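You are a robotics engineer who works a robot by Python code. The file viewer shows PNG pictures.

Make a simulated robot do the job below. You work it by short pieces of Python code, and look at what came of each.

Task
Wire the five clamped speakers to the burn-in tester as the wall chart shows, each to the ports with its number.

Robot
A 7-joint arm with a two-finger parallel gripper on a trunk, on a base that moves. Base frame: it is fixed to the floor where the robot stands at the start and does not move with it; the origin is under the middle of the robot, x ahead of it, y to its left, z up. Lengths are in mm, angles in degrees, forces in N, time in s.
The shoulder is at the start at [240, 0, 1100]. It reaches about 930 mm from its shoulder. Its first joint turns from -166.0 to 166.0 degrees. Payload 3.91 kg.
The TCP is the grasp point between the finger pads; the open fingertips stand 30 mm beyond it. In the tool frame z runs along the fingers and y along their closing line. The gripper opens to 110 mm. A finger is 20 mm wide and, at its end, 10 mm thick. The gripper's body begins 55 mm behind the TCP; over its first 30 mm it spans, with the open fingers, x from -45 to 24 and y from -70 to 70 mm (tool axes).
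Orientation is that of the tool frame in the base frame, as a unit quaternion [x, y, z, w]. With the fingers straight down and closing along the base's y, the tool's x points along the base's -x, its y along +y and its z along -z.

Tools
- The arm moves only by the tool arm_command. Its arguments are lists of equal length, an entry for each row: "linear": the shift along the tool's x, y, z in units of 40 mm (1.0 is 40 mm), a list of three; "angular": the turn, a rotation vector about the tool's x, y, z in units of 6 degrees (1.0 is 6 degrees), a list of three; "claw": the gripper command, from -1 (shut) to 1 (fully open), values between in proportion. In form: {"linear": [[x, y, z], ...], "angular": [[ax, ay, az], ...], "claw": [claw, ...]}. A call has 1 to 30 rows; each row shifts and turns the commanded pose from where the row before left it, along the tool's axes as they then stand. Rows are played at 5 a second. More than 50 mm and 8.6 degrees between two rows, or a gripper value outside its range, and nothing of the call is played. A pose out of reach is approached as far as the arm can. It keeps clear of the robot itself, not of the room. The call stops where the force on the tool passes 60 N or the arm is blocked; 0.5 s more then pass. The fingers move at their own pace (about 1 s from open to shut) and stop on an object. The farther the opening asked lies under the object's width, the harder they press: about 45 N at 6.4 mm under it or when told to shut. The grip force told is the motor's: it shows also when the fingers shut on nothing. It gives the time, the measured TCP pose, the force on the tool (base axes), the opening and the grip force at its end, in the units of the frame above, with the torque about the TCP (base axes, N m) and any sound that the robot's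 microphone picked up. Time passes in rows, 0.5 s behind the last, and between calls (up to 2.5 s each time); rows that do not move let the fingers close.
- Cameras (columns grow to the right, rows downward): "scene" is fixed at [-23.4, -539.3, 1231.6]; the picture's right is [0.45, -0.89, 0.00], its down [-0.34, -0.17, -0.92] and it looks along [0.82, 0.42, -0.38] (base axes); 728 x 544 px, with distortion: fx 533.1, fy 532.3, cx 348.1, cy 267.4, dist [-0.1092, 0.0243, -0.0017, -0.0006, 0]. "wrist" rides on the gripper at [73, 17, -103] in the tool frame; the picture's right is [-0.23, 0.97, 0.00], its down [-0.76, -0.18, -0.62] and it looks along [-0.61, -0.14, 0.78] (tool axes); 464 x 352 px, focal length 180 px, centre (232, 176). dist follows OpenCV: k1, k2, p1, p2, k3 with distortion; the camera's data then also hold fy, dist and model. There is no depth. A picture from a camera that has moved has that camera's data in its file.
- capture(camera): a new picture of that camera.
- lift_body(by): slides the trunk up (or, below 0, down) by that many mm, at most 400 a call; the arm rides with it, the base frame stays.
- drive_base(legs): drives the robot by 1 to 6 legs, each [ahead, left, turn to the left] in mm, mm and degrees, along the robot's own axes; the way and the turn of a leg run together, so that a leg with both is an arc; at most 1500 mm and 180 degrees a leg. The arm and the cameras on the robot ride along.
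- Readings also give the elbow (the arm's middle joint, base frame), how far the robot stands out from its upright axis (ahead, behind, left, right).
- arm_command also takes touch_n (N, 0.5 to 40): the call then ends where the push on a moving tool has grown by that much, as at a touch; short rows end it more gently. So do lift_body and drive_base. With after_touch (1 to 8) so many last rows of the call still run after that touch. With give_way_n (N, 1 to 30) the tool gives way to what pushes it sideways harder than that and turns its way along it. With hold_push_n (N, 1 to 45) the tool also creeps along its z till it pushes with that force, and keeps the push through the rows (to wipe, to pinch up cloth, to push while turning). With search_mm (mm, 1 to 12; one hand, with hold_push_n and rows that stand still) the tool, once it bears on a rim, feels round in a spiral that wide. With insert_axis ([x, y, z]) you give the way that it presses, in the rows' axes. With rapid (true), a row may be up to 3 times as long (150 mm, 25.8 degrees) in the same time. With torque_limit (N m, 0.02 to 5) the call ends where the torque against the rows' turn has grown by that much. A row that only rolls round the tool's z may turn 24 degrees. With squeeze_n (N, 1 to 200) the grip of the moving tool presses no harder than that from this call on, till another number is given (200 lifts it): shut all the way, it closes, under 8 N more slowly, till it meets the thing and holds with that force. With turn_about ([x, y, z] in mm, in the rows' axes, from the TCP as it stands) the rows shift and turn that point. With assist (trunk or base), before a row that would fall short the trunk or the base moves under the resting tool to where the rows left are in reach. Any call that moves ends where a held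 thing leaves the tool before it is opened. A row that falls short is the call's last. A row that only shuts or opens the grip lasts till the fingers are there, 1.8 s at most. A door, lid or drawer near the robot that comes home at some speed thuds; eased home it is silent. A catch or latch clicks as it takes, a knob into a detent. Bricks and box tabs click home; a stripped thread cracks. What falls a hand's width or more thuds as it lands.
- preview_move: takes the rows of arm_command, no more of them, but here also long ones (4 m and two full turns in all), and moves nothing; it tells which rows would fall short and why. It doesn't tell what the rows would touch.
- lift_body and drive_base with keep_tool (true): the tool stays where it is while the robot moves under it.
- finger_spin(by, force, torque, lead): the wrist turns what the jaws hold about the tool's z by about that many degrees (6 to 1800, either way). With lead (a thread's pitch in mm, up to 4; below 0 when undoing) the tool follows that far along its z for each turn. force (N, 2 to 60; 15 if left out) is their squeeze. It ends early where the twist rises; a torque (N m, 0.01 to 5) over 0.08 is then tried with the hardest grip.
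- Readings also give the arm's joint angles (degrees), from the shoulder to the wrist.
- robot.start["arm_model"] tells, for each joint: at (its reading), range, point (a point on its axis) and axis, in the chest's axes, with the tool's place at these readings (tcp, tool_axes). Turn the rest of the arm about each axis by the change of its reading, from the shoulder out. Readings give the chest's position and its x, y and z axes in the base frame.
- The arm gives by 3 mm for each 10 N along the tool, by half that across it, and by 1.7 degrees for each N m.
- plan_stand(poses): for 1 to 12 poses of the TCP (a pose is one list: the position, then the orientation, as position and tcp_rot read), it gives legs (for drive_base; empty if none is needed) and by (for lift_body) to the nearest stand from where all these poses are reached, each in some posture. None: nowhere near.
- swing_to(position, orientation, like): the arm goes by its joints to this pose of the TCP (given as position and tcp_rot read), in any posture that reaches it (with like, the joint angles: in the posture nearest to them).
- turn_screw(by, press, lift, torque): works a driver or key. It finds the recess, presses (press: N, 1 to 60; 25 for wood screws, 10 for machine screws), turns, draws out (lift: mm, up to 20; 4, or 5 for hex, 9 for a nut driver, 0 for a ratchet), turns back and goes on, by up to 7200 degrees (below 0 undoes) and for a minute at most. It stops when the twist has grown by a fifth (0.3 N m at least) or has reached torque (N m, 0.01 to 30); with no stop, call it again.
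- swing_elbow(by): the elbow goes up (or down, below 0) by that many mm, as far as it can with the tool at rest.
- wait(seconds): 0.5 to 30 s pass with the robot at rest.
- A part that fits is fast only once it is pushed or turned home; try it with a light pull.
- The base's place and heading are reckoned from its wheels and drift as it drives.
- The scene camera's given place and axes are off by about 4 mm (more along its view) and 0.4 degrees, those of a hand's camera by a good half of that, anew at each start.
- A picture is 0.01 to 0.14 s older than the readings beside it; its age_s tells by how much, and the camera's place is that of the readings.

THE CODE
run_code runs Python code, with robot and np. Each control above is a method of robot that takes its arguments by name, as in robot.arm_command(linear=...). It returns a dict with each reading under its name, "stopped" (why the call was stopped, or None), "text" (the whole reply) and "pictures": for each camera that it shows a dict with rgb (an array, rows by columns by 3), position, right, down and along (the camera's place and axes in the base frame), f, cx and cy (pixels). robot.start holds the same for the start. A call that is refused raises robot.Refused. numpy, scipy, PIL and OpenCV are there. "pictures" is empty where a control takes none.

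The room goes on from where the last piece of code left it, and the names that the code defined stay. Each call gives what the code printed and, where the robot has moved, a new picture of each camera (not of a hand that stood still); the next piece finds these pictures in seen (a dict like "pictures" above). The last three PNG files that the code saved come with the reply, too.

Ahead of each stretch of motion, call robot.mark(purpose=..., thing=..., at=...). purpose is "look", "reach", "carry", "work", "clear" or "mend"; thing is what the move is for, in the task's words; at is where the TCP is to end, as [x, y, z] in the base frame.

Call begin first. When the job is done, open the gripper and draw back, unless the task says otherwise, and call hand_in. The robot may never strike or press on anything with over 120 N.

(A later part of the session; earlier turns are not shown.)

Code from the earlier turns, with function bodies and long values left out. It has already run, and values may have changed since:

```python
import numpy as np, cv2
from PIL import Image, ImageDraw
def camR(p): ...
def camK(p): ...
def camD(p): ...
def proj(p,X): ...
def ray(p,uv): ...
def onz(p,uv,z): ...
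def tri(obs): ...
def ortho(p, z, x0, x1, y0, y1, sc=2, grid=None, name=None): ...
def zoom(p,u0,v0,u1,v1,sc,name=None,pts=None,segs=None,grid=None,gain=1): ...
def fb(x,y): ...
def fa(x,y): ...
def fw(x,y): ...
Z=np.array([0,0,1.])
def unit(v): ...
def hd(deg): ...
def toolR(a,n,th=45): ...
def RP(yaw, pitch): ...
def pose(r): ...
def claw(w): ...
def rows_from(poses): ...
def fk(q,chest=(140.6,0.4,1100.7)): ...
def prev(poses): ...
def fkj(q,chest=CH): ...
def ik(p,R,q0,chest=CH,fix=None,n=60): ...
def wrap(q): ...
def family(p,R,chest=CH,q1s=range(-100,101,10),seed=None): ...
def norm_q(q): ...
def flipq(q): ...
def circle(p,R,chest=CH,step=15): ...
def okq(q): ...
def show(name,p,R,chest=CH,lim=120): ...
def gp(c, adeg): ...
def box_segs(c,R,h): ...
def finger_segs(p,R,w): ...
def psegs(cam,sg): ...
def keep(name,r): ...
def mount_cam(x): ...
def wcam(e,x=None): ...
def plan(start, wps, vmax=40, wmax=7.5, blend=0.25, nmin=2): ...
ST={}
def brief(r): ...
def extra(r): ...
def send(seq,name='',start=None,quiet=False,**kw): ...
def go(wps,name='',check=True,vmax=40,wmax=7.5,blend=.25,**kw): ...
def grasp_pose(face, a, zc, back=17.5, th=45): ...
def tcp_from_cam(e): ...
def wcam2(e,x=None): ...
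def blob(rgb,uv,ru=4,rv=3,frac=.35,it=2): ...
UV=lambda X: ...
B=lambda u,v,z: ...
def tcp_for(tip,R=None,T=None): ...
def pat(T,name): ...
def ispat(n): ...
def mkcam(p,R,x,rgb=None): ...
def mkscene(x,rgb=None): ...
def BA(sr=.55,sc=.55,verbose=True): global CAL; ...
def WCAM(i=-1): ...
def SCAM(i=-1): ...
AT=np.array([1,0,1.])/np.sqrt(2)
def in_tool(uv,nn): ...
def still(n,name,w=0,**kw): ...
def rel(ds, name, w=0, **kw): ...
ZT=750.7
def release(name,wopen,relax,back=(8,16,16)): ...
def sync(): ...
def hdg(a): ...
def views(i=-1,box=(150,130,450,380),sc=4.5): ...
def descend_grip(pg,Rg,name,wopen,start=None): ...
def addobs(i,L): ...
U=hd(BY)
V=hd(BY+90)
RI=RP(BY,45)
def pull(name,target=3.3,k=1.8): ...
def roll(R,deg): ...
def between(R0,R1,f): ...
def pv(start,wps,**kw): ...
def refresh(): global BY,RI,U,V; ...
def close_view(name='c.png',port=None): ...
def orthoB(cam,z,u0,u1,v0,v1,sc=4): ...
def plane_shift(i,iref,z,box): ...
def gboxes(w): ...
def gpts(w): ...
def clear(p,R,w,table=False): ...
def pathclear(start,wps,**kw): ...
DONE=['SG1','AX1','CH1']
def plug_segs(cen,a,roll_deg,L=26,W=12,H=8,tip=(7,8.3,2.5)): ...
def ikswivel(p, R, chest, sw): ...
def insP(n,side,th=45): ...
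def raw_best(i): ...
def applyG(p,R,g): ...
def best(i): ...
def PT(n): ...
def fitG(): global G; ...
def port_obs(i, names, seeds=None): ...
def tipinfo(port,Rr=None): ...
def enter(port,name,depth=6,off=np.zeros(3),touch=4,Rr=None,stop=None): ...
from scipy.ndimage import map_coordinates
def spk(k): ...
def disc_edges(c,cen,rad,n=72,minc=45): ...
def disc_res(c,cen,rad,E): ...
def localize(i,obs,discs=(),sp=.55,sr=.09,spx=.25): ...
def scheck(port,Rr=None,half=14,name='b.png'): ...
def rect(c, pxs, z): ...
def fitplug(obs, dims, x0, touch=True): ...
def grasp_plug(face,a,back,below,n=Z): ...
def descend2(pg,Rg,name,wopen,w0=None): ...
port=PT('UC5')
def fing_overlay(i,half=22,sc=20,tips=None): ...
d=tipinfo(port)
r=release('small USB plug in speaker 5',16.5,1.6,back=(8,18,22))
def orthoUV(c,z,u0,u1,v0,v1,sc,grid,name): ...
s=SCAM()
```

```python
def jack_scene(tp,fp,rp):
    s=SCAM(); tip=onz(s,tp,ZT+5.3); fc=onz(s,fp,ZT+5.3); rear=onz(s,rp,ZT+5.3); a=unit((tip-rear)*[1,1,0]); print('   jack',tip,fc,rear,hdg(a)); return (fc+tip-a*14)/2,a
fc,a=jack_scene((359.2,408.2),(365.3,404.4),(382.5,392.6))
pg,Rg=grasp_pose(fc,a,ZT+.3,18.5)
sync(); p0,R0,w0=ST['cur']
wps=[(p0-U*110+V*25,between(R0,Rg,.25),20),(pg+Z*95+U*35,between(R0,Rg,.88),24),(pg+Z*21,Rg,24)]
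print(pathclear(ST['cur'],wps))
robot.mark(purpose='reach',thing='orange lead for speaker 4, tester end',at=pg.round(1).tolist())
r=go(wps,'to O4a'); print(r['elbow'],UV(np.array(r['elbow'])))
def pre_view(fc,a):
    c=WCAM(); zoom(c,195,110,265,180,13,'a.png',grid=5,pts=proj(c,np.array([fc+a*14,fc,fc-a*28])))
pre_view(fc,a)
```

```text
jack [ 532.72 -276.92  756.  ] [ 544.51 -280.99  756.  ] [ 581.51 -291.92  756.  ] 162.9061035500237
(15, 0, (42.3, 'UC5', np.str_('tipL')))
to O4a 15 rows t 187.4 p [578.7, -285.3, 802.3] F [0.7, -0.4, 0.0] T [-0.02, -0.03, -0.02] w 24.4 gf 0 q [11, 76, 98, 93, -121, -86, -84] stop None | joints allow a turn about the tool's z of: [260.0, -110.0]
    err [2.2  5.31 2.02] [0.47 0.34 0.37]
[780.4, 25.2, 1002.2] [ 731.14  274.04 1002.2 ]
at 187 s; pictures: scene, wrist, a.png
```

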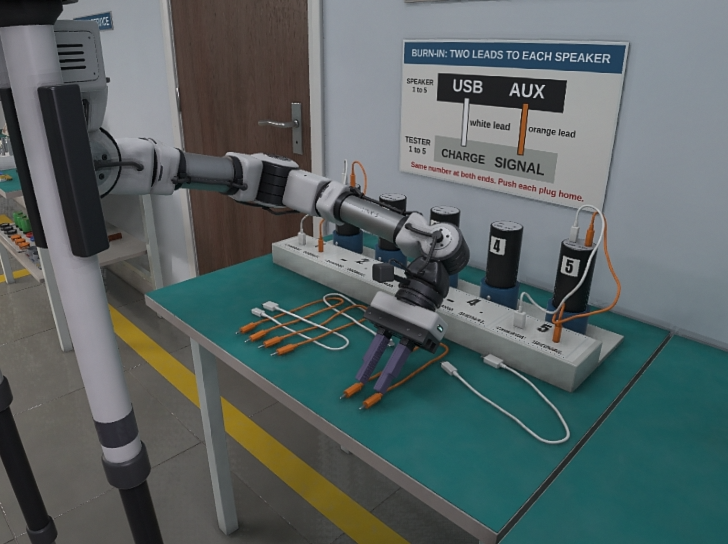

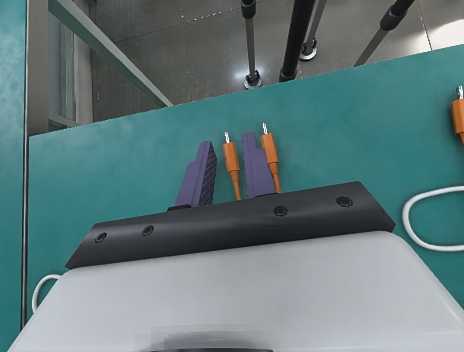

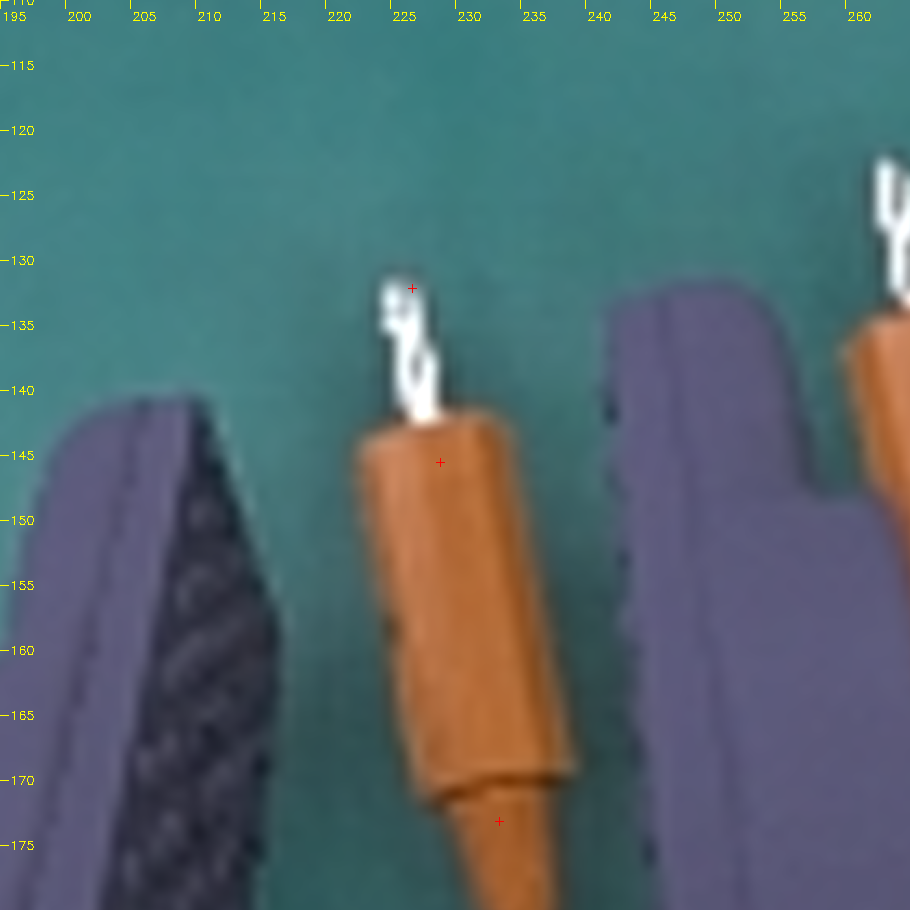

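```python
def jack_wrist(tp,fp,rp):
    c=WCAM(); tip=onz(c,tp,ZT+5.3); ft=onz(c,fp,ZT+8.5); rear=onz(c,rp,ZT+8.5); a=hd((hdg(ft-rear)%360+hdg(tip-rear)%360)/2)
    fc=(tip-a*14+ft)/2; print('   jack',tip,ft,rear,hdg(ft-rear),hdg(tip-rear)); return fc,a
fc,a=jack_wrist((225.6,131.3),(228.2,142.4),(233.2,169.9))
pg,Rg=grasp_pose(fc,a,ZT+.2,18.5); print(pg-best(-1)[0])
assert np.linalg.norm((pg-best(-1)[0])[:2])<6
r=descend_grip(pg,Rg,'grip O4a',24)
close_view('a.png')
```

```text
jack [ 530.61 -277.49  756.  ] [ 543.25 -280.13  759.2 ] [ 569.75 -287.76  759.2 ] 163.9515346922938 165.30807501947052
[  0.29  -1.69 -23.03]
grip O4a 6 rows t 189.4 p [578.8, -287.9, 781.4] F [-1.1, -0.1, -0.2] T [0.0, -0.02, -0.01] w 10.2 gf 45 q [11, 74, 100, 91, -118, -84, -83] stop None | mean force: [-0.04, 0.13, 0.11] | joints allow a turn about the tool's z of: [260.0, -110.0]
    err [3.64 1.42 2.22] [-0.29 -0.11  0.3 ]
corner z 2.809473391283632
at 189 s; pictures: scene, wrist, a.png
```

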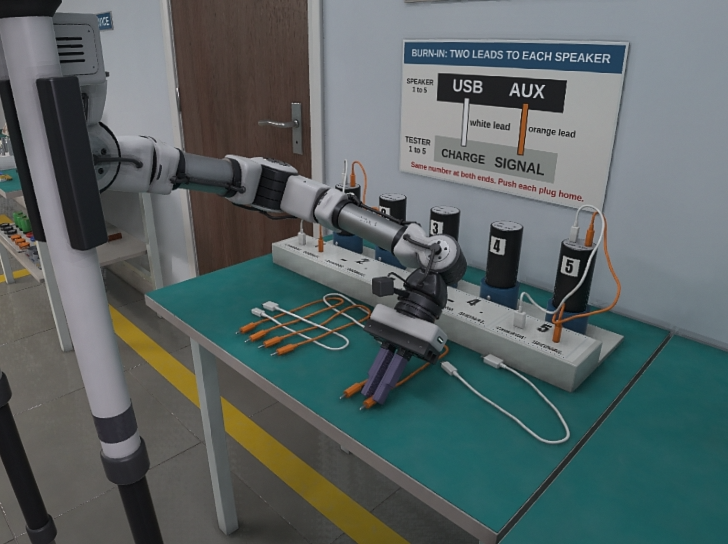

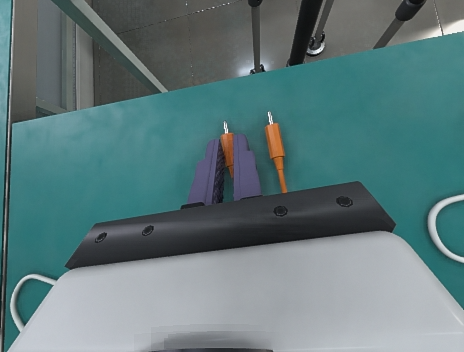

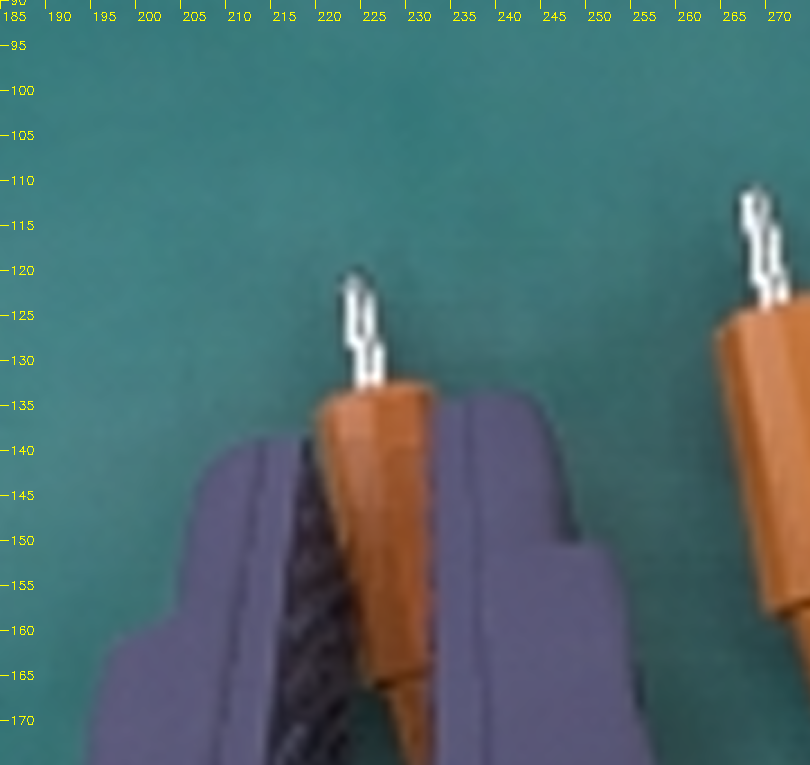

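```python
TIP=in_tool((224.4,120.0),-26.0); print(TIP)
sync(); p0,R0,w0=ST['cur']; port=PT('SG4'); pe=tcp_for(port+Z*13)
wps=[(p0+Z*55+U*10,between(R0,RI,.08),0),((p0+pe)/2+Z*85,between(R0,RI,.55),0),(pe+Z*28-U*12,between(R0,RI,.97),0),(pe,RI,0)]
print(pathclear(ST['cur'],wps))
robot.mark(purpose='carry',thing='orange lead plug to SIGNAL 4',at=tcp_for(port-Z*14).round(1).tolist())
r=go(wps,'to SG4'); tipinfo(port)
c=WCAM(); pb,Rb=best(-1); zoom(c,130,60,400,180,4,'a.png',grid=10,pts=proj(c,np.array([PT(n) for n in('SG4','CH4','SG3')]+[pb+Rb@TIP])))
close_view('c.png',port); scheck(port)
```

```text
[15.1  -0.17 51.87]
(16, 15, (32.0, 'tester', np.str_('tipL')))
to SG4 16 rows t 193.1 p [795.6, -366.5, 861.4] F [-0.3, 0.1, 0.6] T [0.02, 0.0, -0.01] w 10.1 gf 45 q [18, 102, 115, 104, -51, -76, -115] stop None | joints allow a turn about the tool's z of: [300.0, -130.0]
    err [2.48 2.07 1.36] [ 0.   -0.07  0.01]
   tip-port [ 0.17 -1.22 14.26] rot [-0.02 -0.01 -0.27]
   scene tip [482.31 304.9 ] port [480.84 311.96] per U,V,Z [[0.31, -0.18], [-0.49, -0.18], [0.06, -0.51]]
at 193 s; pictures: scene, wrist, a.png, c.png, b.png
```

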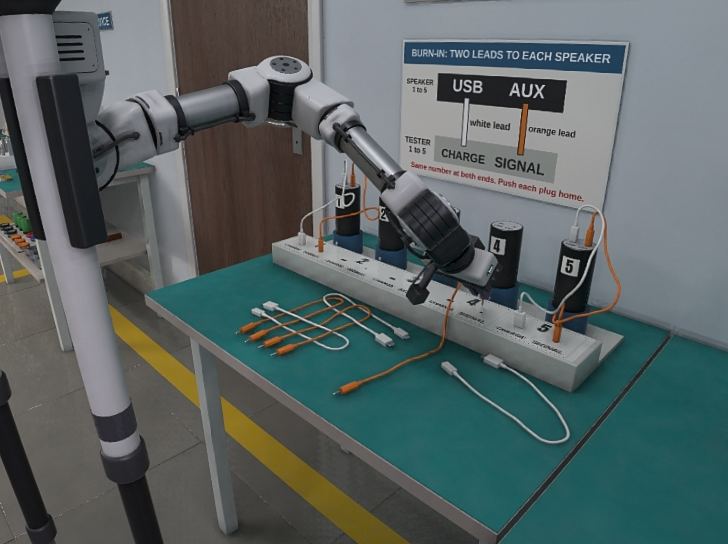

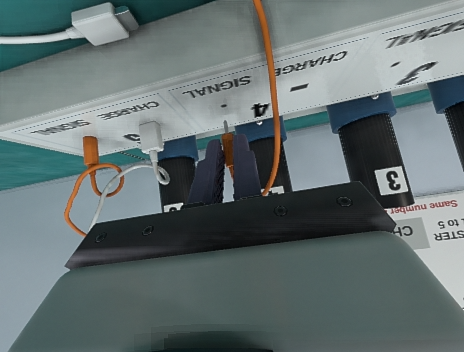

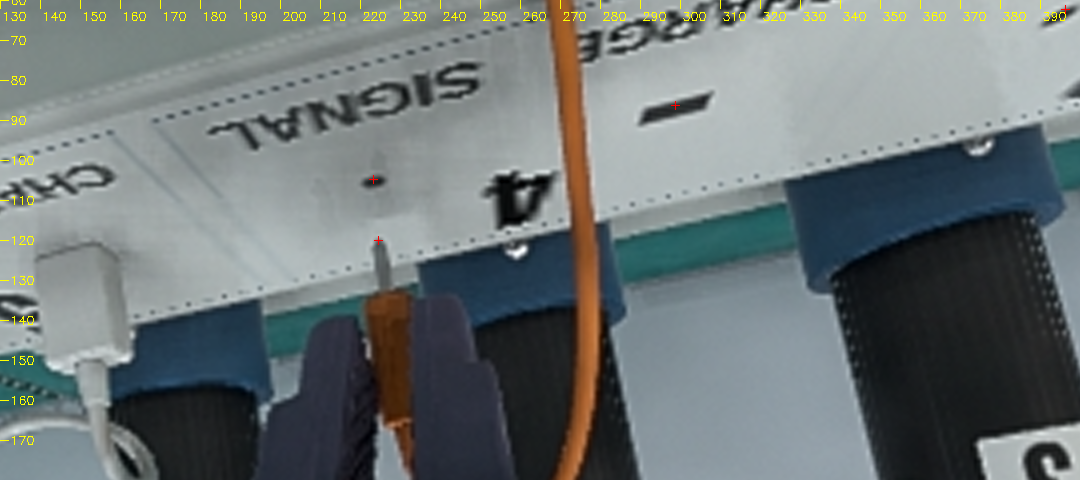

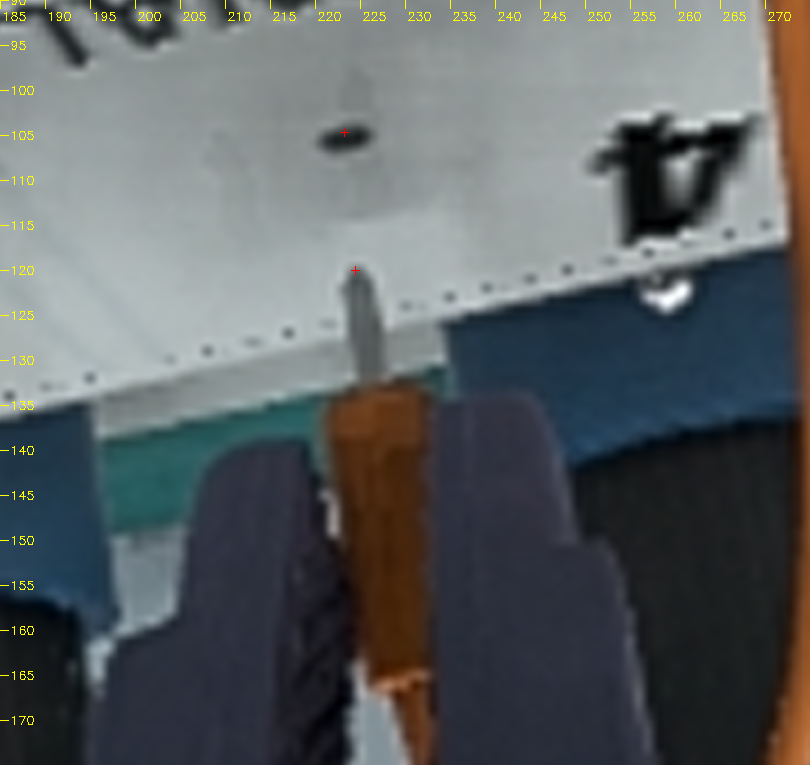

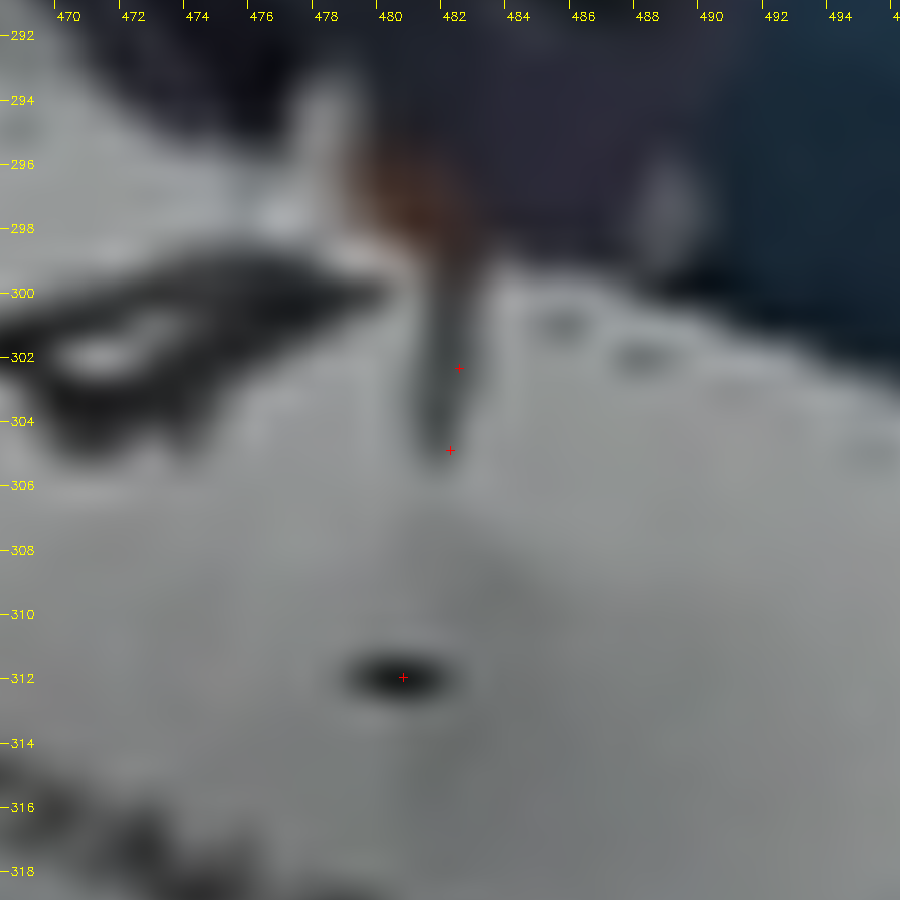

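```python
obs=port_obs(-1,['SG4','CH4','SG3']); localize(-1,obs); fitG_=None
def pin_res(T,ks=(1.5,3.5,5.5,7.5,9.5)):
    pb,Rb=best(-1); s=SCAM(); g=s['rgb'].astype(float).mean(2); out=[]
    for k in ks:
        q=proj(s,pb+Rb@(T-AT*k)); xs=np.arange(-3,3.01,.25); f=map_coordinates(g,[np.full_like(xs,q[1]),q[0]+xs],order=1)
        bg=np.interp(xs,[-3,3],[f[:2].mean(),f[-2:].mean()]); w=np.clip(bg-f,0,None); w=np.clip(w-.2*w.max(),0,None); out.append((w@xs/w.sum(),(bg-f).max()))
    return np.array(out)
tpx=(224.5,119.7)
for n in (-24,-25,-26):
    TIP=in_tool(tpx,n); print(n,pin_res(TIP).T.round(2).tolist()); tipinfo(port)
s=SCAM(); print(blob(s['rgb'],proj(s,port),3,2)-proj(s,port))
```

```text
loc [-1.05  0.   -0.19] [-0.01  0.03  0.07] SG4(0.0,0.0) CH4(-0.2,0.1) SG3(0.2,-0.1) {} cost 2.5
-24 [[0.61, 0.63, 0.74, 0.79, 0.81], [63.69, 68.48, 74.56, 55.78, 37.94]]
   tip-port [-2.89 -0.8  14.72] rot [-0.03  0.02 -0.2 ]
-25 [[0.26, 0.26, 0.36, 0.39, 0.42], [56.53, 72.31, 73.68, 58.23, 38.55]]
   tip-port [-1.9  -0.93 14.27] rot [-0.03  0.02 -0.2 ]
-26 [[-0.1, -0.12, -0.02, -0.0, 0.0], [58.44, 69.9, 73.83, 64.07, 40.33]]
   tip-port [-0.9  -1.07 13.81] rot [-0.03  0.02 -0.2 ]
[-0.04  0.04]
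at 193 s; pictures: none, as the robot has not moved
```

```python
TIP=in_tool(tpx,-25.8)
def insert(port,name,depth,home,mind=-1.4,off=np.zeros(3),Rr=None,k=1.8,target=3.8):
    d=enter(port,'enter '+name,depth,off=off,Rr=Rr)
    if d[2]<mind:
        r=still(7,'push '+name,hold_push_n=18,insert_axis=AT.tolist()); d=tipinfo(port,Rr)
        if 'snap' in r['text'] and d[2]<home+2:
            r=pull('pull '+name,target=target,k=k); tipinfo(port,Rr)
    close_view('a.png',port)
robot.mark(purpose='work',thing='orange lead plug into SIGNAL 4',at=tcp_for(port-Z*14).round(1).tolist())
insert(port,'SG4',9,-14)
```

```text
enter SG4 13 rows t 196.0 p [797.4, -366.0, 841.8] F [0.0, -0.6, -2.3] T [0.03, 0.0, -0.01] w 10.1 gf 45 q [18, 101, 117, 102, -50, -76, -116] stop stopped in row 12: the force on the tool changed by as much as was asked; the commanded pose now lies on the row's line, as far along as the tool got | joints allow a turn about the tool's z of: [300.0, -130.0] | stopped in row 12: the force on the tool changed by as much as was asked; the commanded pose now lies on the row's line, as far along as the tool got
    err [4.14 2.78 3.3 ] [0.11 0.06 0.42]
   tip-port [ 0.54  0.54 -5.51] rot [0.05 0.1  0.23]
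push SG4 t 197.7 p [796.8, -364.3, 833.6] F [-1.7, 5.9, 17.6] T [0.06, -0.36, 0.12] w 10.4 gf 45 q [19, 100, 117, 102, -48, -77, -117] stop None | mean force: [-1.21, 3.71, 9.82] | joints allow a turn about the tool's z of: [300.0, -120.0] | heard: snap
   tip-port [ -0.36   0.22 -13.77] rot [-0.19 -0.85  0.35]
pull SG4 t 198.8 p [797.7, -365.6, 833.7] F [0.2, -0.4, -4.4] T [0.01, 0.1, 0.03] w 10.4 gf 45 q [18, 100, 117, 102, -49, -76, -116] stop None | mean force: [0.34, -0.44, -4.51] | joints allow a turn about the tool's z of: [300.0, -130.0]
   tip-port [  0.52  -0.1  -13.91] rot [-0.07  0.42 -0.08]
at 199 s; pictures: scene, wrist, a.png
```

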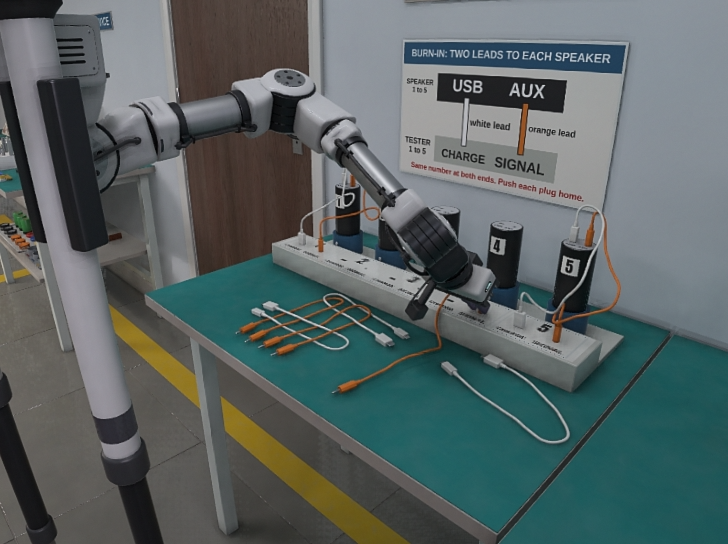

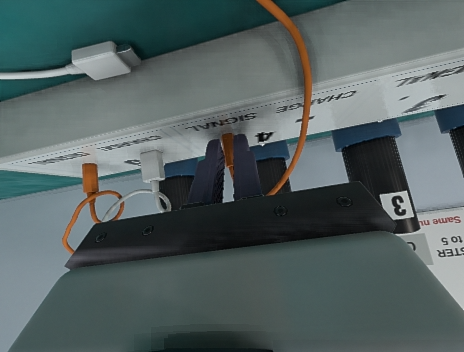

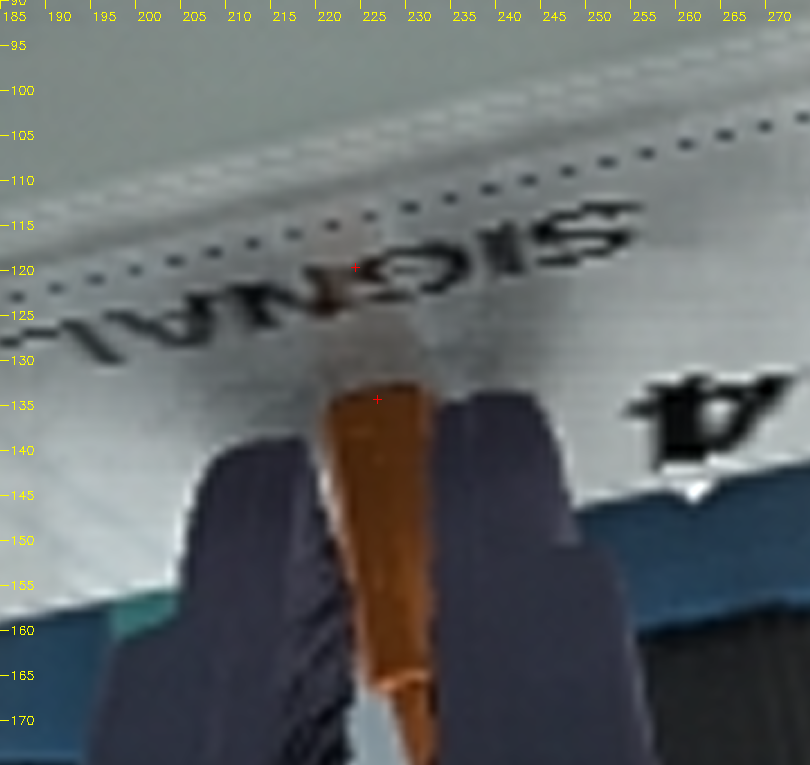

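```python
r=release('orange lead plug in SIGNAL 4',19,2.3,back=(8,18,22)); DONE.append('SG4')
s=SCAM(); zoom(s,320,365,390,410,16,'a.png',grid=5)
```

```text
release t 200.7 p [763.7, -355.5, 868.6] F [1.4, 0.4, -0.6] T [0.0, 0.0, 0.01] w 19.2 gf 0 q [18, 103, 113, 109, -52, -81, -118] stop None | joints allow a turn about the tool's z of: [300.0, -130.0]
at 201 s; pictures: scene, wrist, a.png
```

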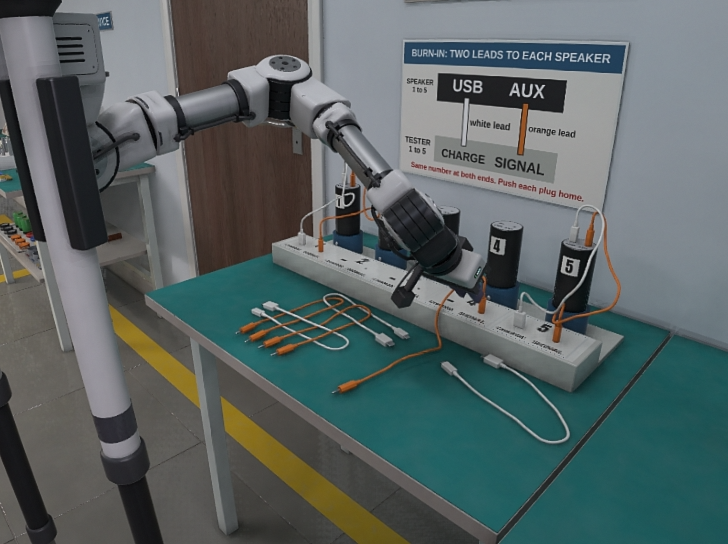

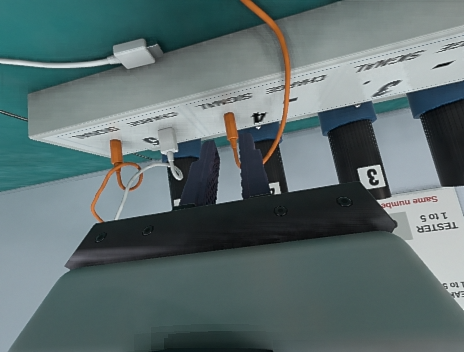

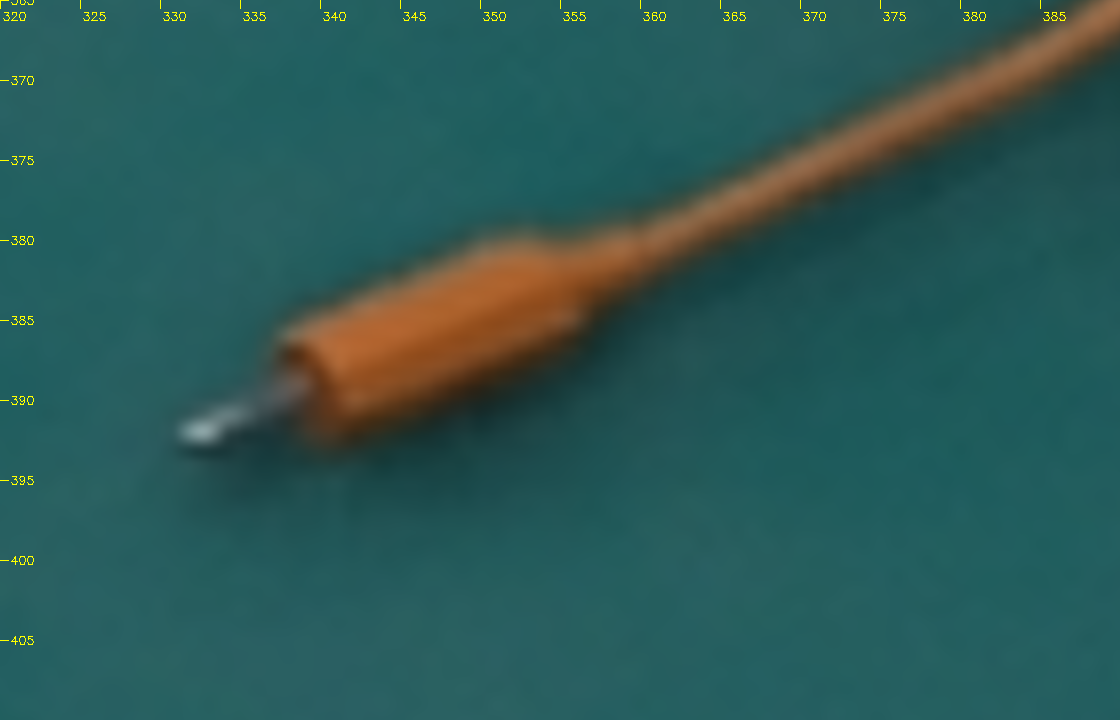

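```python
SJ=((332.0,392.1),(339.3,389.0),(360,380.6))
fc,a=jack_scene(*SJ)
pg,Rg=grasp_pose(fc,a,ZT+.2,18.5)
sync(); p0,R0,w0=ST['cur']
wps=[(p0-U*45+Z*35,between(R0,Rg,.12),20),(pg+Z*85+U*30,between(R0,Rg,.85),24),(pg+Z*20,Rg,24)]
print(pathclear(ST['cur'],wps))
robot.mark(purpose='reach',thing='orange lead for speaker 4, speaker end',at=pg.round(1).tolist())
r=go(wps,'to O4b'); print(UV(np.array(r['elbow'])))
pre_view(fc,a)
```

```text
jack [ 549.31 -224.22  756.  ] [ 561.07 -230.33  756.  ] [ 594.56 -248.74  756.  ] 151.54575769646547
(15, 0, (46.2, 'SG4', np.str_('tipR')))
to O4b 15 rows t 204.3 p [594.1, -241.8, 797.1] F [-0.7, -0.5, -0.3] T [0.0, 0.01, 0.02] w 23.1 gf 0 q [8, 78, 102, 95, -120, -92, -74] stop None | joints allow a turn about the tool's z of: [250.0, -130.0]
    err [ 4.05  4.36 -2.08] [-0.04  0.37  0.32]
[ 730.16  287.53 1012.9 ]
at 204 s; pictures: scene, wrist, a.png
```

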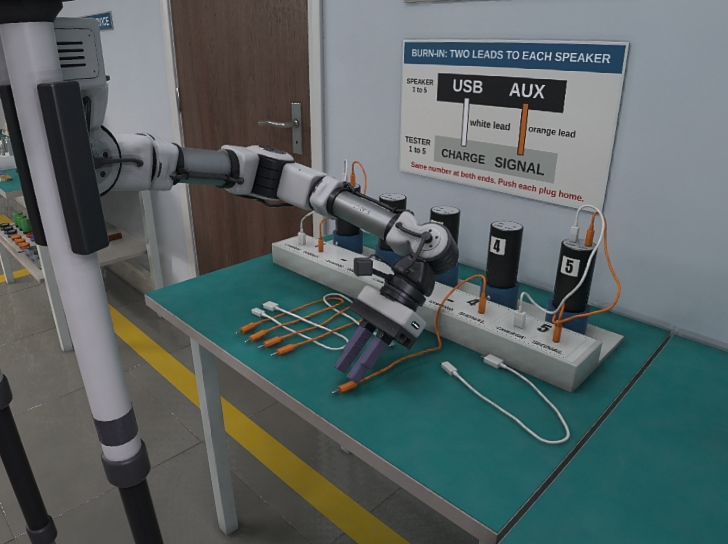

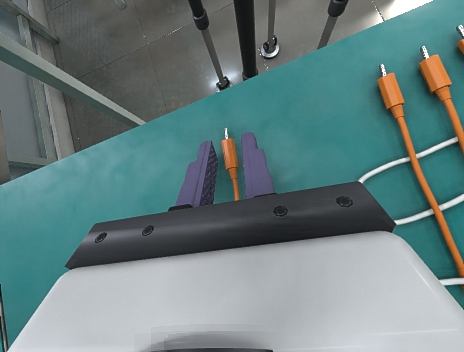

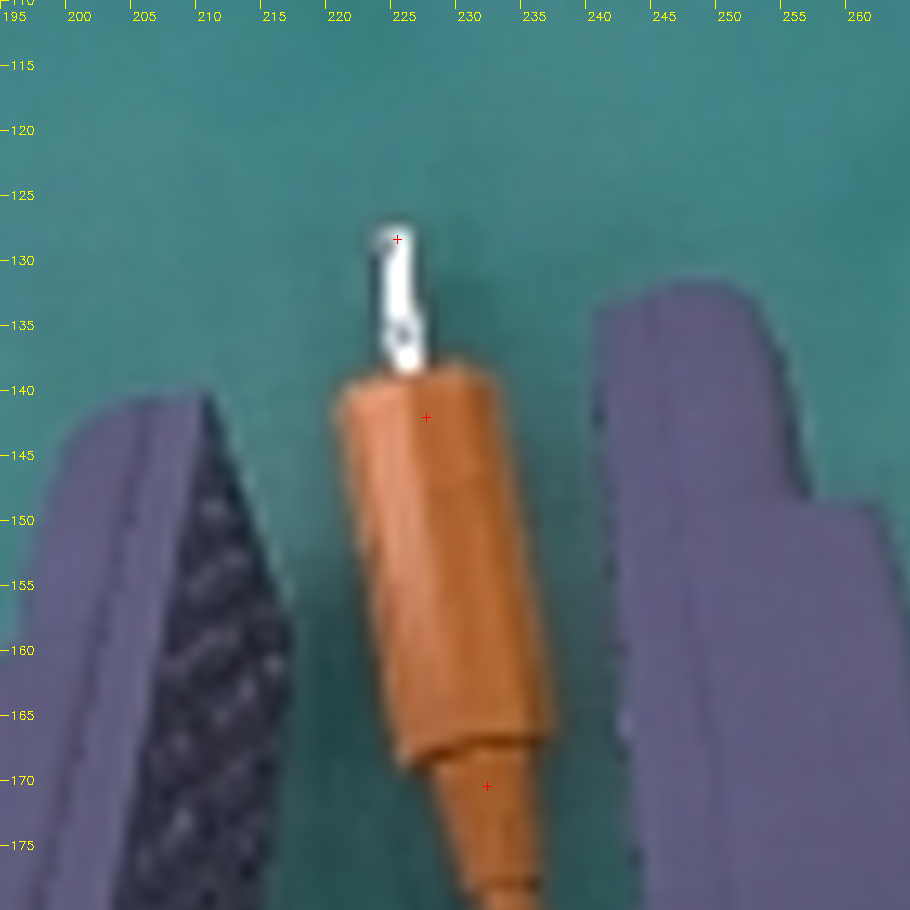

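```python
fc,a=jack_wrist((225.0,127.3),(227.0,138.8),(231.7,166.9))
pg,Rg=grasp_pose(fc,a,ZT+.2,18.5); print(pg-best(-1)[0])
assert np.linalg.norm((pg-best(-1)[0])[:2])<6
r=descend_grip(pg,Rg,'grip O4b',24)
close_view('a.png')
```

```text
jack [ 547.85 -223.69  756.  ] [ 559.44 -229.35  759.2 ] [ 583.54 -242.33  759.2 ] 151.69473344127692 152.42059960714417
[ -2.01  -1.5  -18.03]
grip O4b 6 rows t 206.2 p [590.6, -243.7, 780.7] F [-0.2, 0.2, 0.0] T [0.02, 0.0, 0.02] w 10.4 gf 45 q [9, 77, 103, 94, -119, -90, -73] stop None | mean force: [-0.11, 0.02, 0.06] | joints allow a turn about the tool's z of: [250.0, -130.0]
    err [1.93 1.4  1.52] [-0.3  -0.36  0.21]
corner z 2.036298747106457
at 206 s; pictures: scene, wrist, a.png
```

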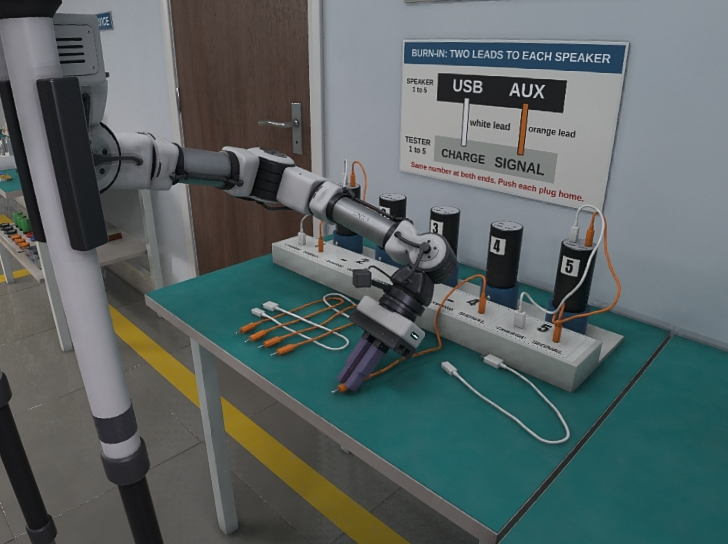

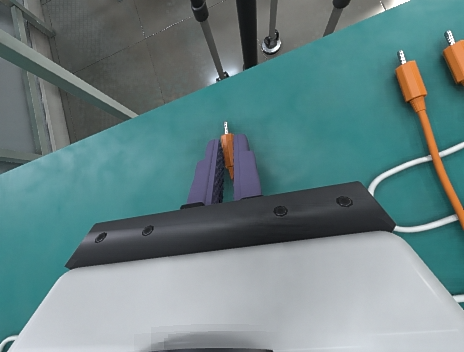

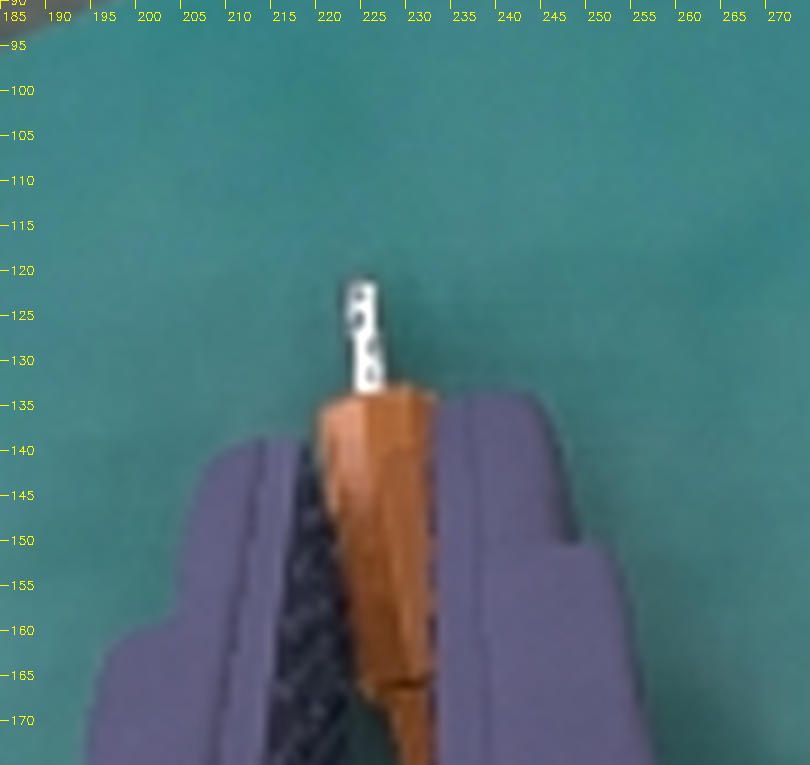

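```python
TIP=in_tool((224.8,120.9),-25.0); print(TIP)
sync(); p0,R0,w0=ST['cur']; port=PT('AX4'); pe=tcp_for(port+Z*12)
wps=[(p0+Z*60+U*8-V*5,between(R0,RI,.06),0),(B(800,-105,965),between(R0,RI,.55),0),(pe+Z*28-U*30-V*18,between(R0,RI,.97),0),(pe,RI,0)]
print(pathclear(ST['cur'],wps))
robot.mark(purpose='carry',thing='orange lead plug to AUX of speaker 4',at=tcp_for(port-Z*14).round(1).tolist())
r=go(wps,'to AX4'); tipinfo(port)
obs=port_obs(-1,['AX4','UC4']); localize(-1,obs,discs=(4,3,5))
c=WCAM(); pb,Rb=best(-1); zoom(c,175,70,295,160,9,'a.png',grid=5,pts=proj(c,np.array([PT('AX4'),PT('UC4'),pb+Rb@TIP])))
tipinfo(port); scheck(port); print(pin_res(TIP).T)
```

```text
[14.85  0.18 50.2 ]
(16, 15, (29.5, 'spk4', np.str_('tipL')))
to AX4 16 rows t 209.8 p [920.3, -388.4, 979.3] F [0.9, 0.3, 0.1] T [0.01, -0.01, 0.02] w 10.4 gf 45 q [13, 107, 106, 86, -63, -70, -89] stop None | joints allow a turn about the tool's z of: [260.0, -160.0]
    err [ 4.93  1.8  -3.5 ] [0.24 0.04 0.1 ]
   tip-port [ 1.59 -1.4   8.58] rot [ 0.23  0.08 -0.19]
   loc [0.64 0.18 0.36] [-0.04  0.    0.22] AX4(-0.3,-0.3) UC4(-0.5,-0.2) {4: 28, 3: 27, 5: 34} cost 11.1
   tip-port [ 2.24 -1.15  8.94] rot [0.18 0.09 0.03]
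   scene tip [515.92 221.6 ] port [514.2  226.35] per U,V,Z [[0.27, -0.12], [-0.49, -0.12], [0.06, -0.52]]
[[-0.19 -0.2  -0.08 -0.07 -0.13]
 [79.86 78.9  78.83 72.08 76.4 ]]
at 210 s; pictures: scene, wrist, a.png, b.png
```

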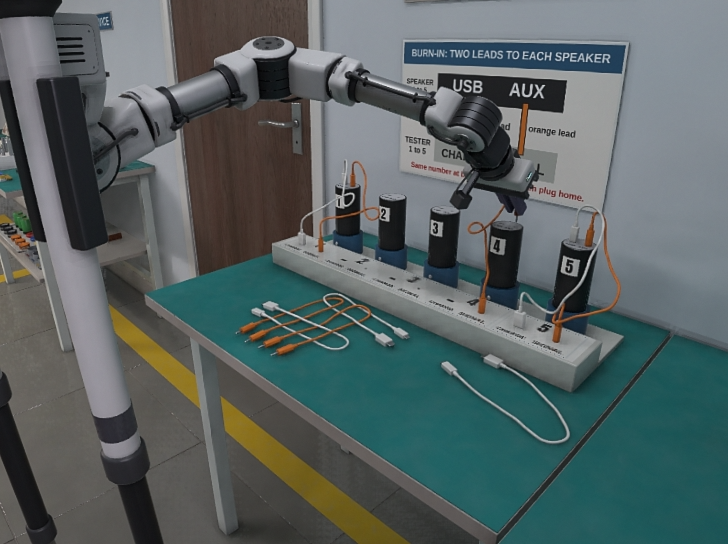

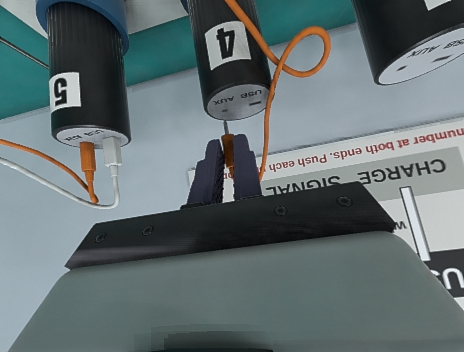

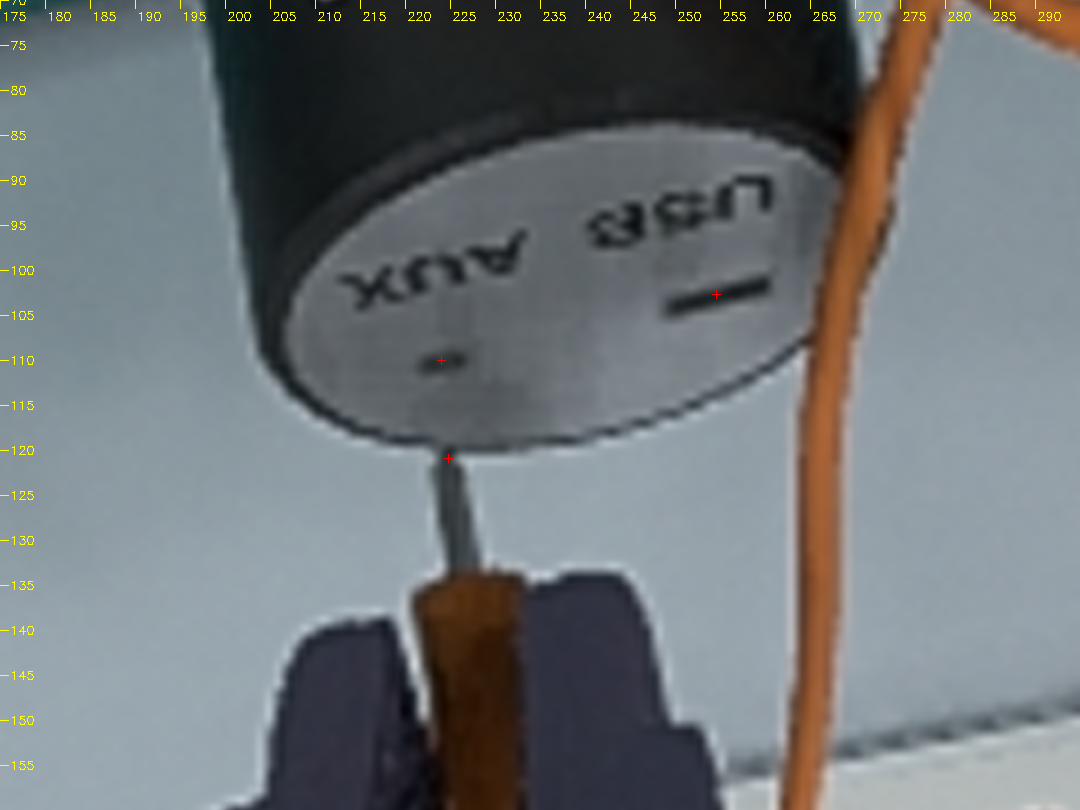

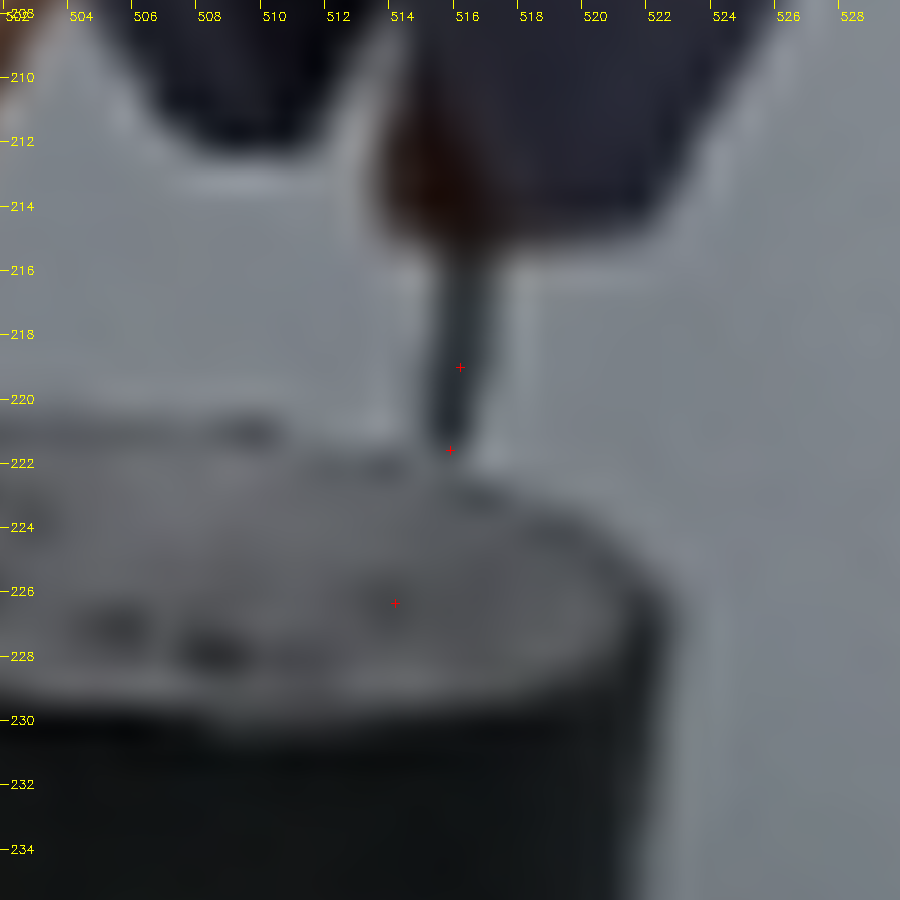

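```python
s=SCAM(); c=WCAM()
W=[(264,170),(265,140),(266,115),(269,95),(277,70),(286,48),(302,32),(320,32),(327,50),(315,70),(298,73),(275,62),(250,28),(233,2)]
segs=[]
for q in W[:7]:
    d=ray(c,q); segs.append((proj(s,c['position']+d*110),proj(s,c['position']+d*230)))
zoom(s,455,160,545,320,7,'b.png',grid=10,segs=segs)
zoom(c,200,0,350,200,5,'a.png',grid=10,pts=W)
for q in W[:7]:
    d=ray(c,q); print(q,[ (UV(c['position']+d*t).round().tolist(),proj(s,c['position']+d*t).round().tolist()) for t in (130,155,180)])
```

```text
(264, 170) [([998.0, -53.0, 986.0], [501.0, 194.0]), ([1023.0, -52.0, 982.0], [507.0, 193.0]), ([1048.0, -51.0, 979.0], [513.0, 192.0])]
(265, 140) [([994.0, -48.0, 965.0], [497.0, 204.0]), ([1018.0, -46.0, 959.0], [502.0, 205.0]), ([1042.0, -45.0, 952.0], [507.0, 206.0])]
(266, 115) [([988.0, -45.0, 950.0], [493.0, 213.0]), ([1011.0, -42.0, 940.0], [497.0, 215.0]), ([1034.0, -40.0, 931.0], [502.0, 217.0])]
(269, 95) [([983.0, -41.0, 940.0], [489.0, 218.0]), ([1004.0, -38.0, 928.0], [493.0, 222.0]), ([1026.0, -35.0, 916.0], [497.0, 225.0])]
(277, 70) [([975.0, -35.0, 930.0], [483.0, 224.0]), ([995.0, -30.0, 916.0], [486.0, 228.0]), ([1016.0, -26.0, 902.0], [489.0, 232.0])]
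(286, 48) [([968.0, -29.0, 922.0], [478.0, 228.0]), ([987.0, -23.0, 907.0], [480.0, 232.0]), ([1006.0, -18.0, 892.0], [482.0, 237.0])]
(302, 32) [([963.0, -20.0, 920.0], [472.0, 229.0]), ([981.0, -13.0, 904.0], [474.0, 233.0]), ([999.0, -6.0, 888.0], [475.0, 238.0])]
at 210 s; pictures: b.png, a.png
```

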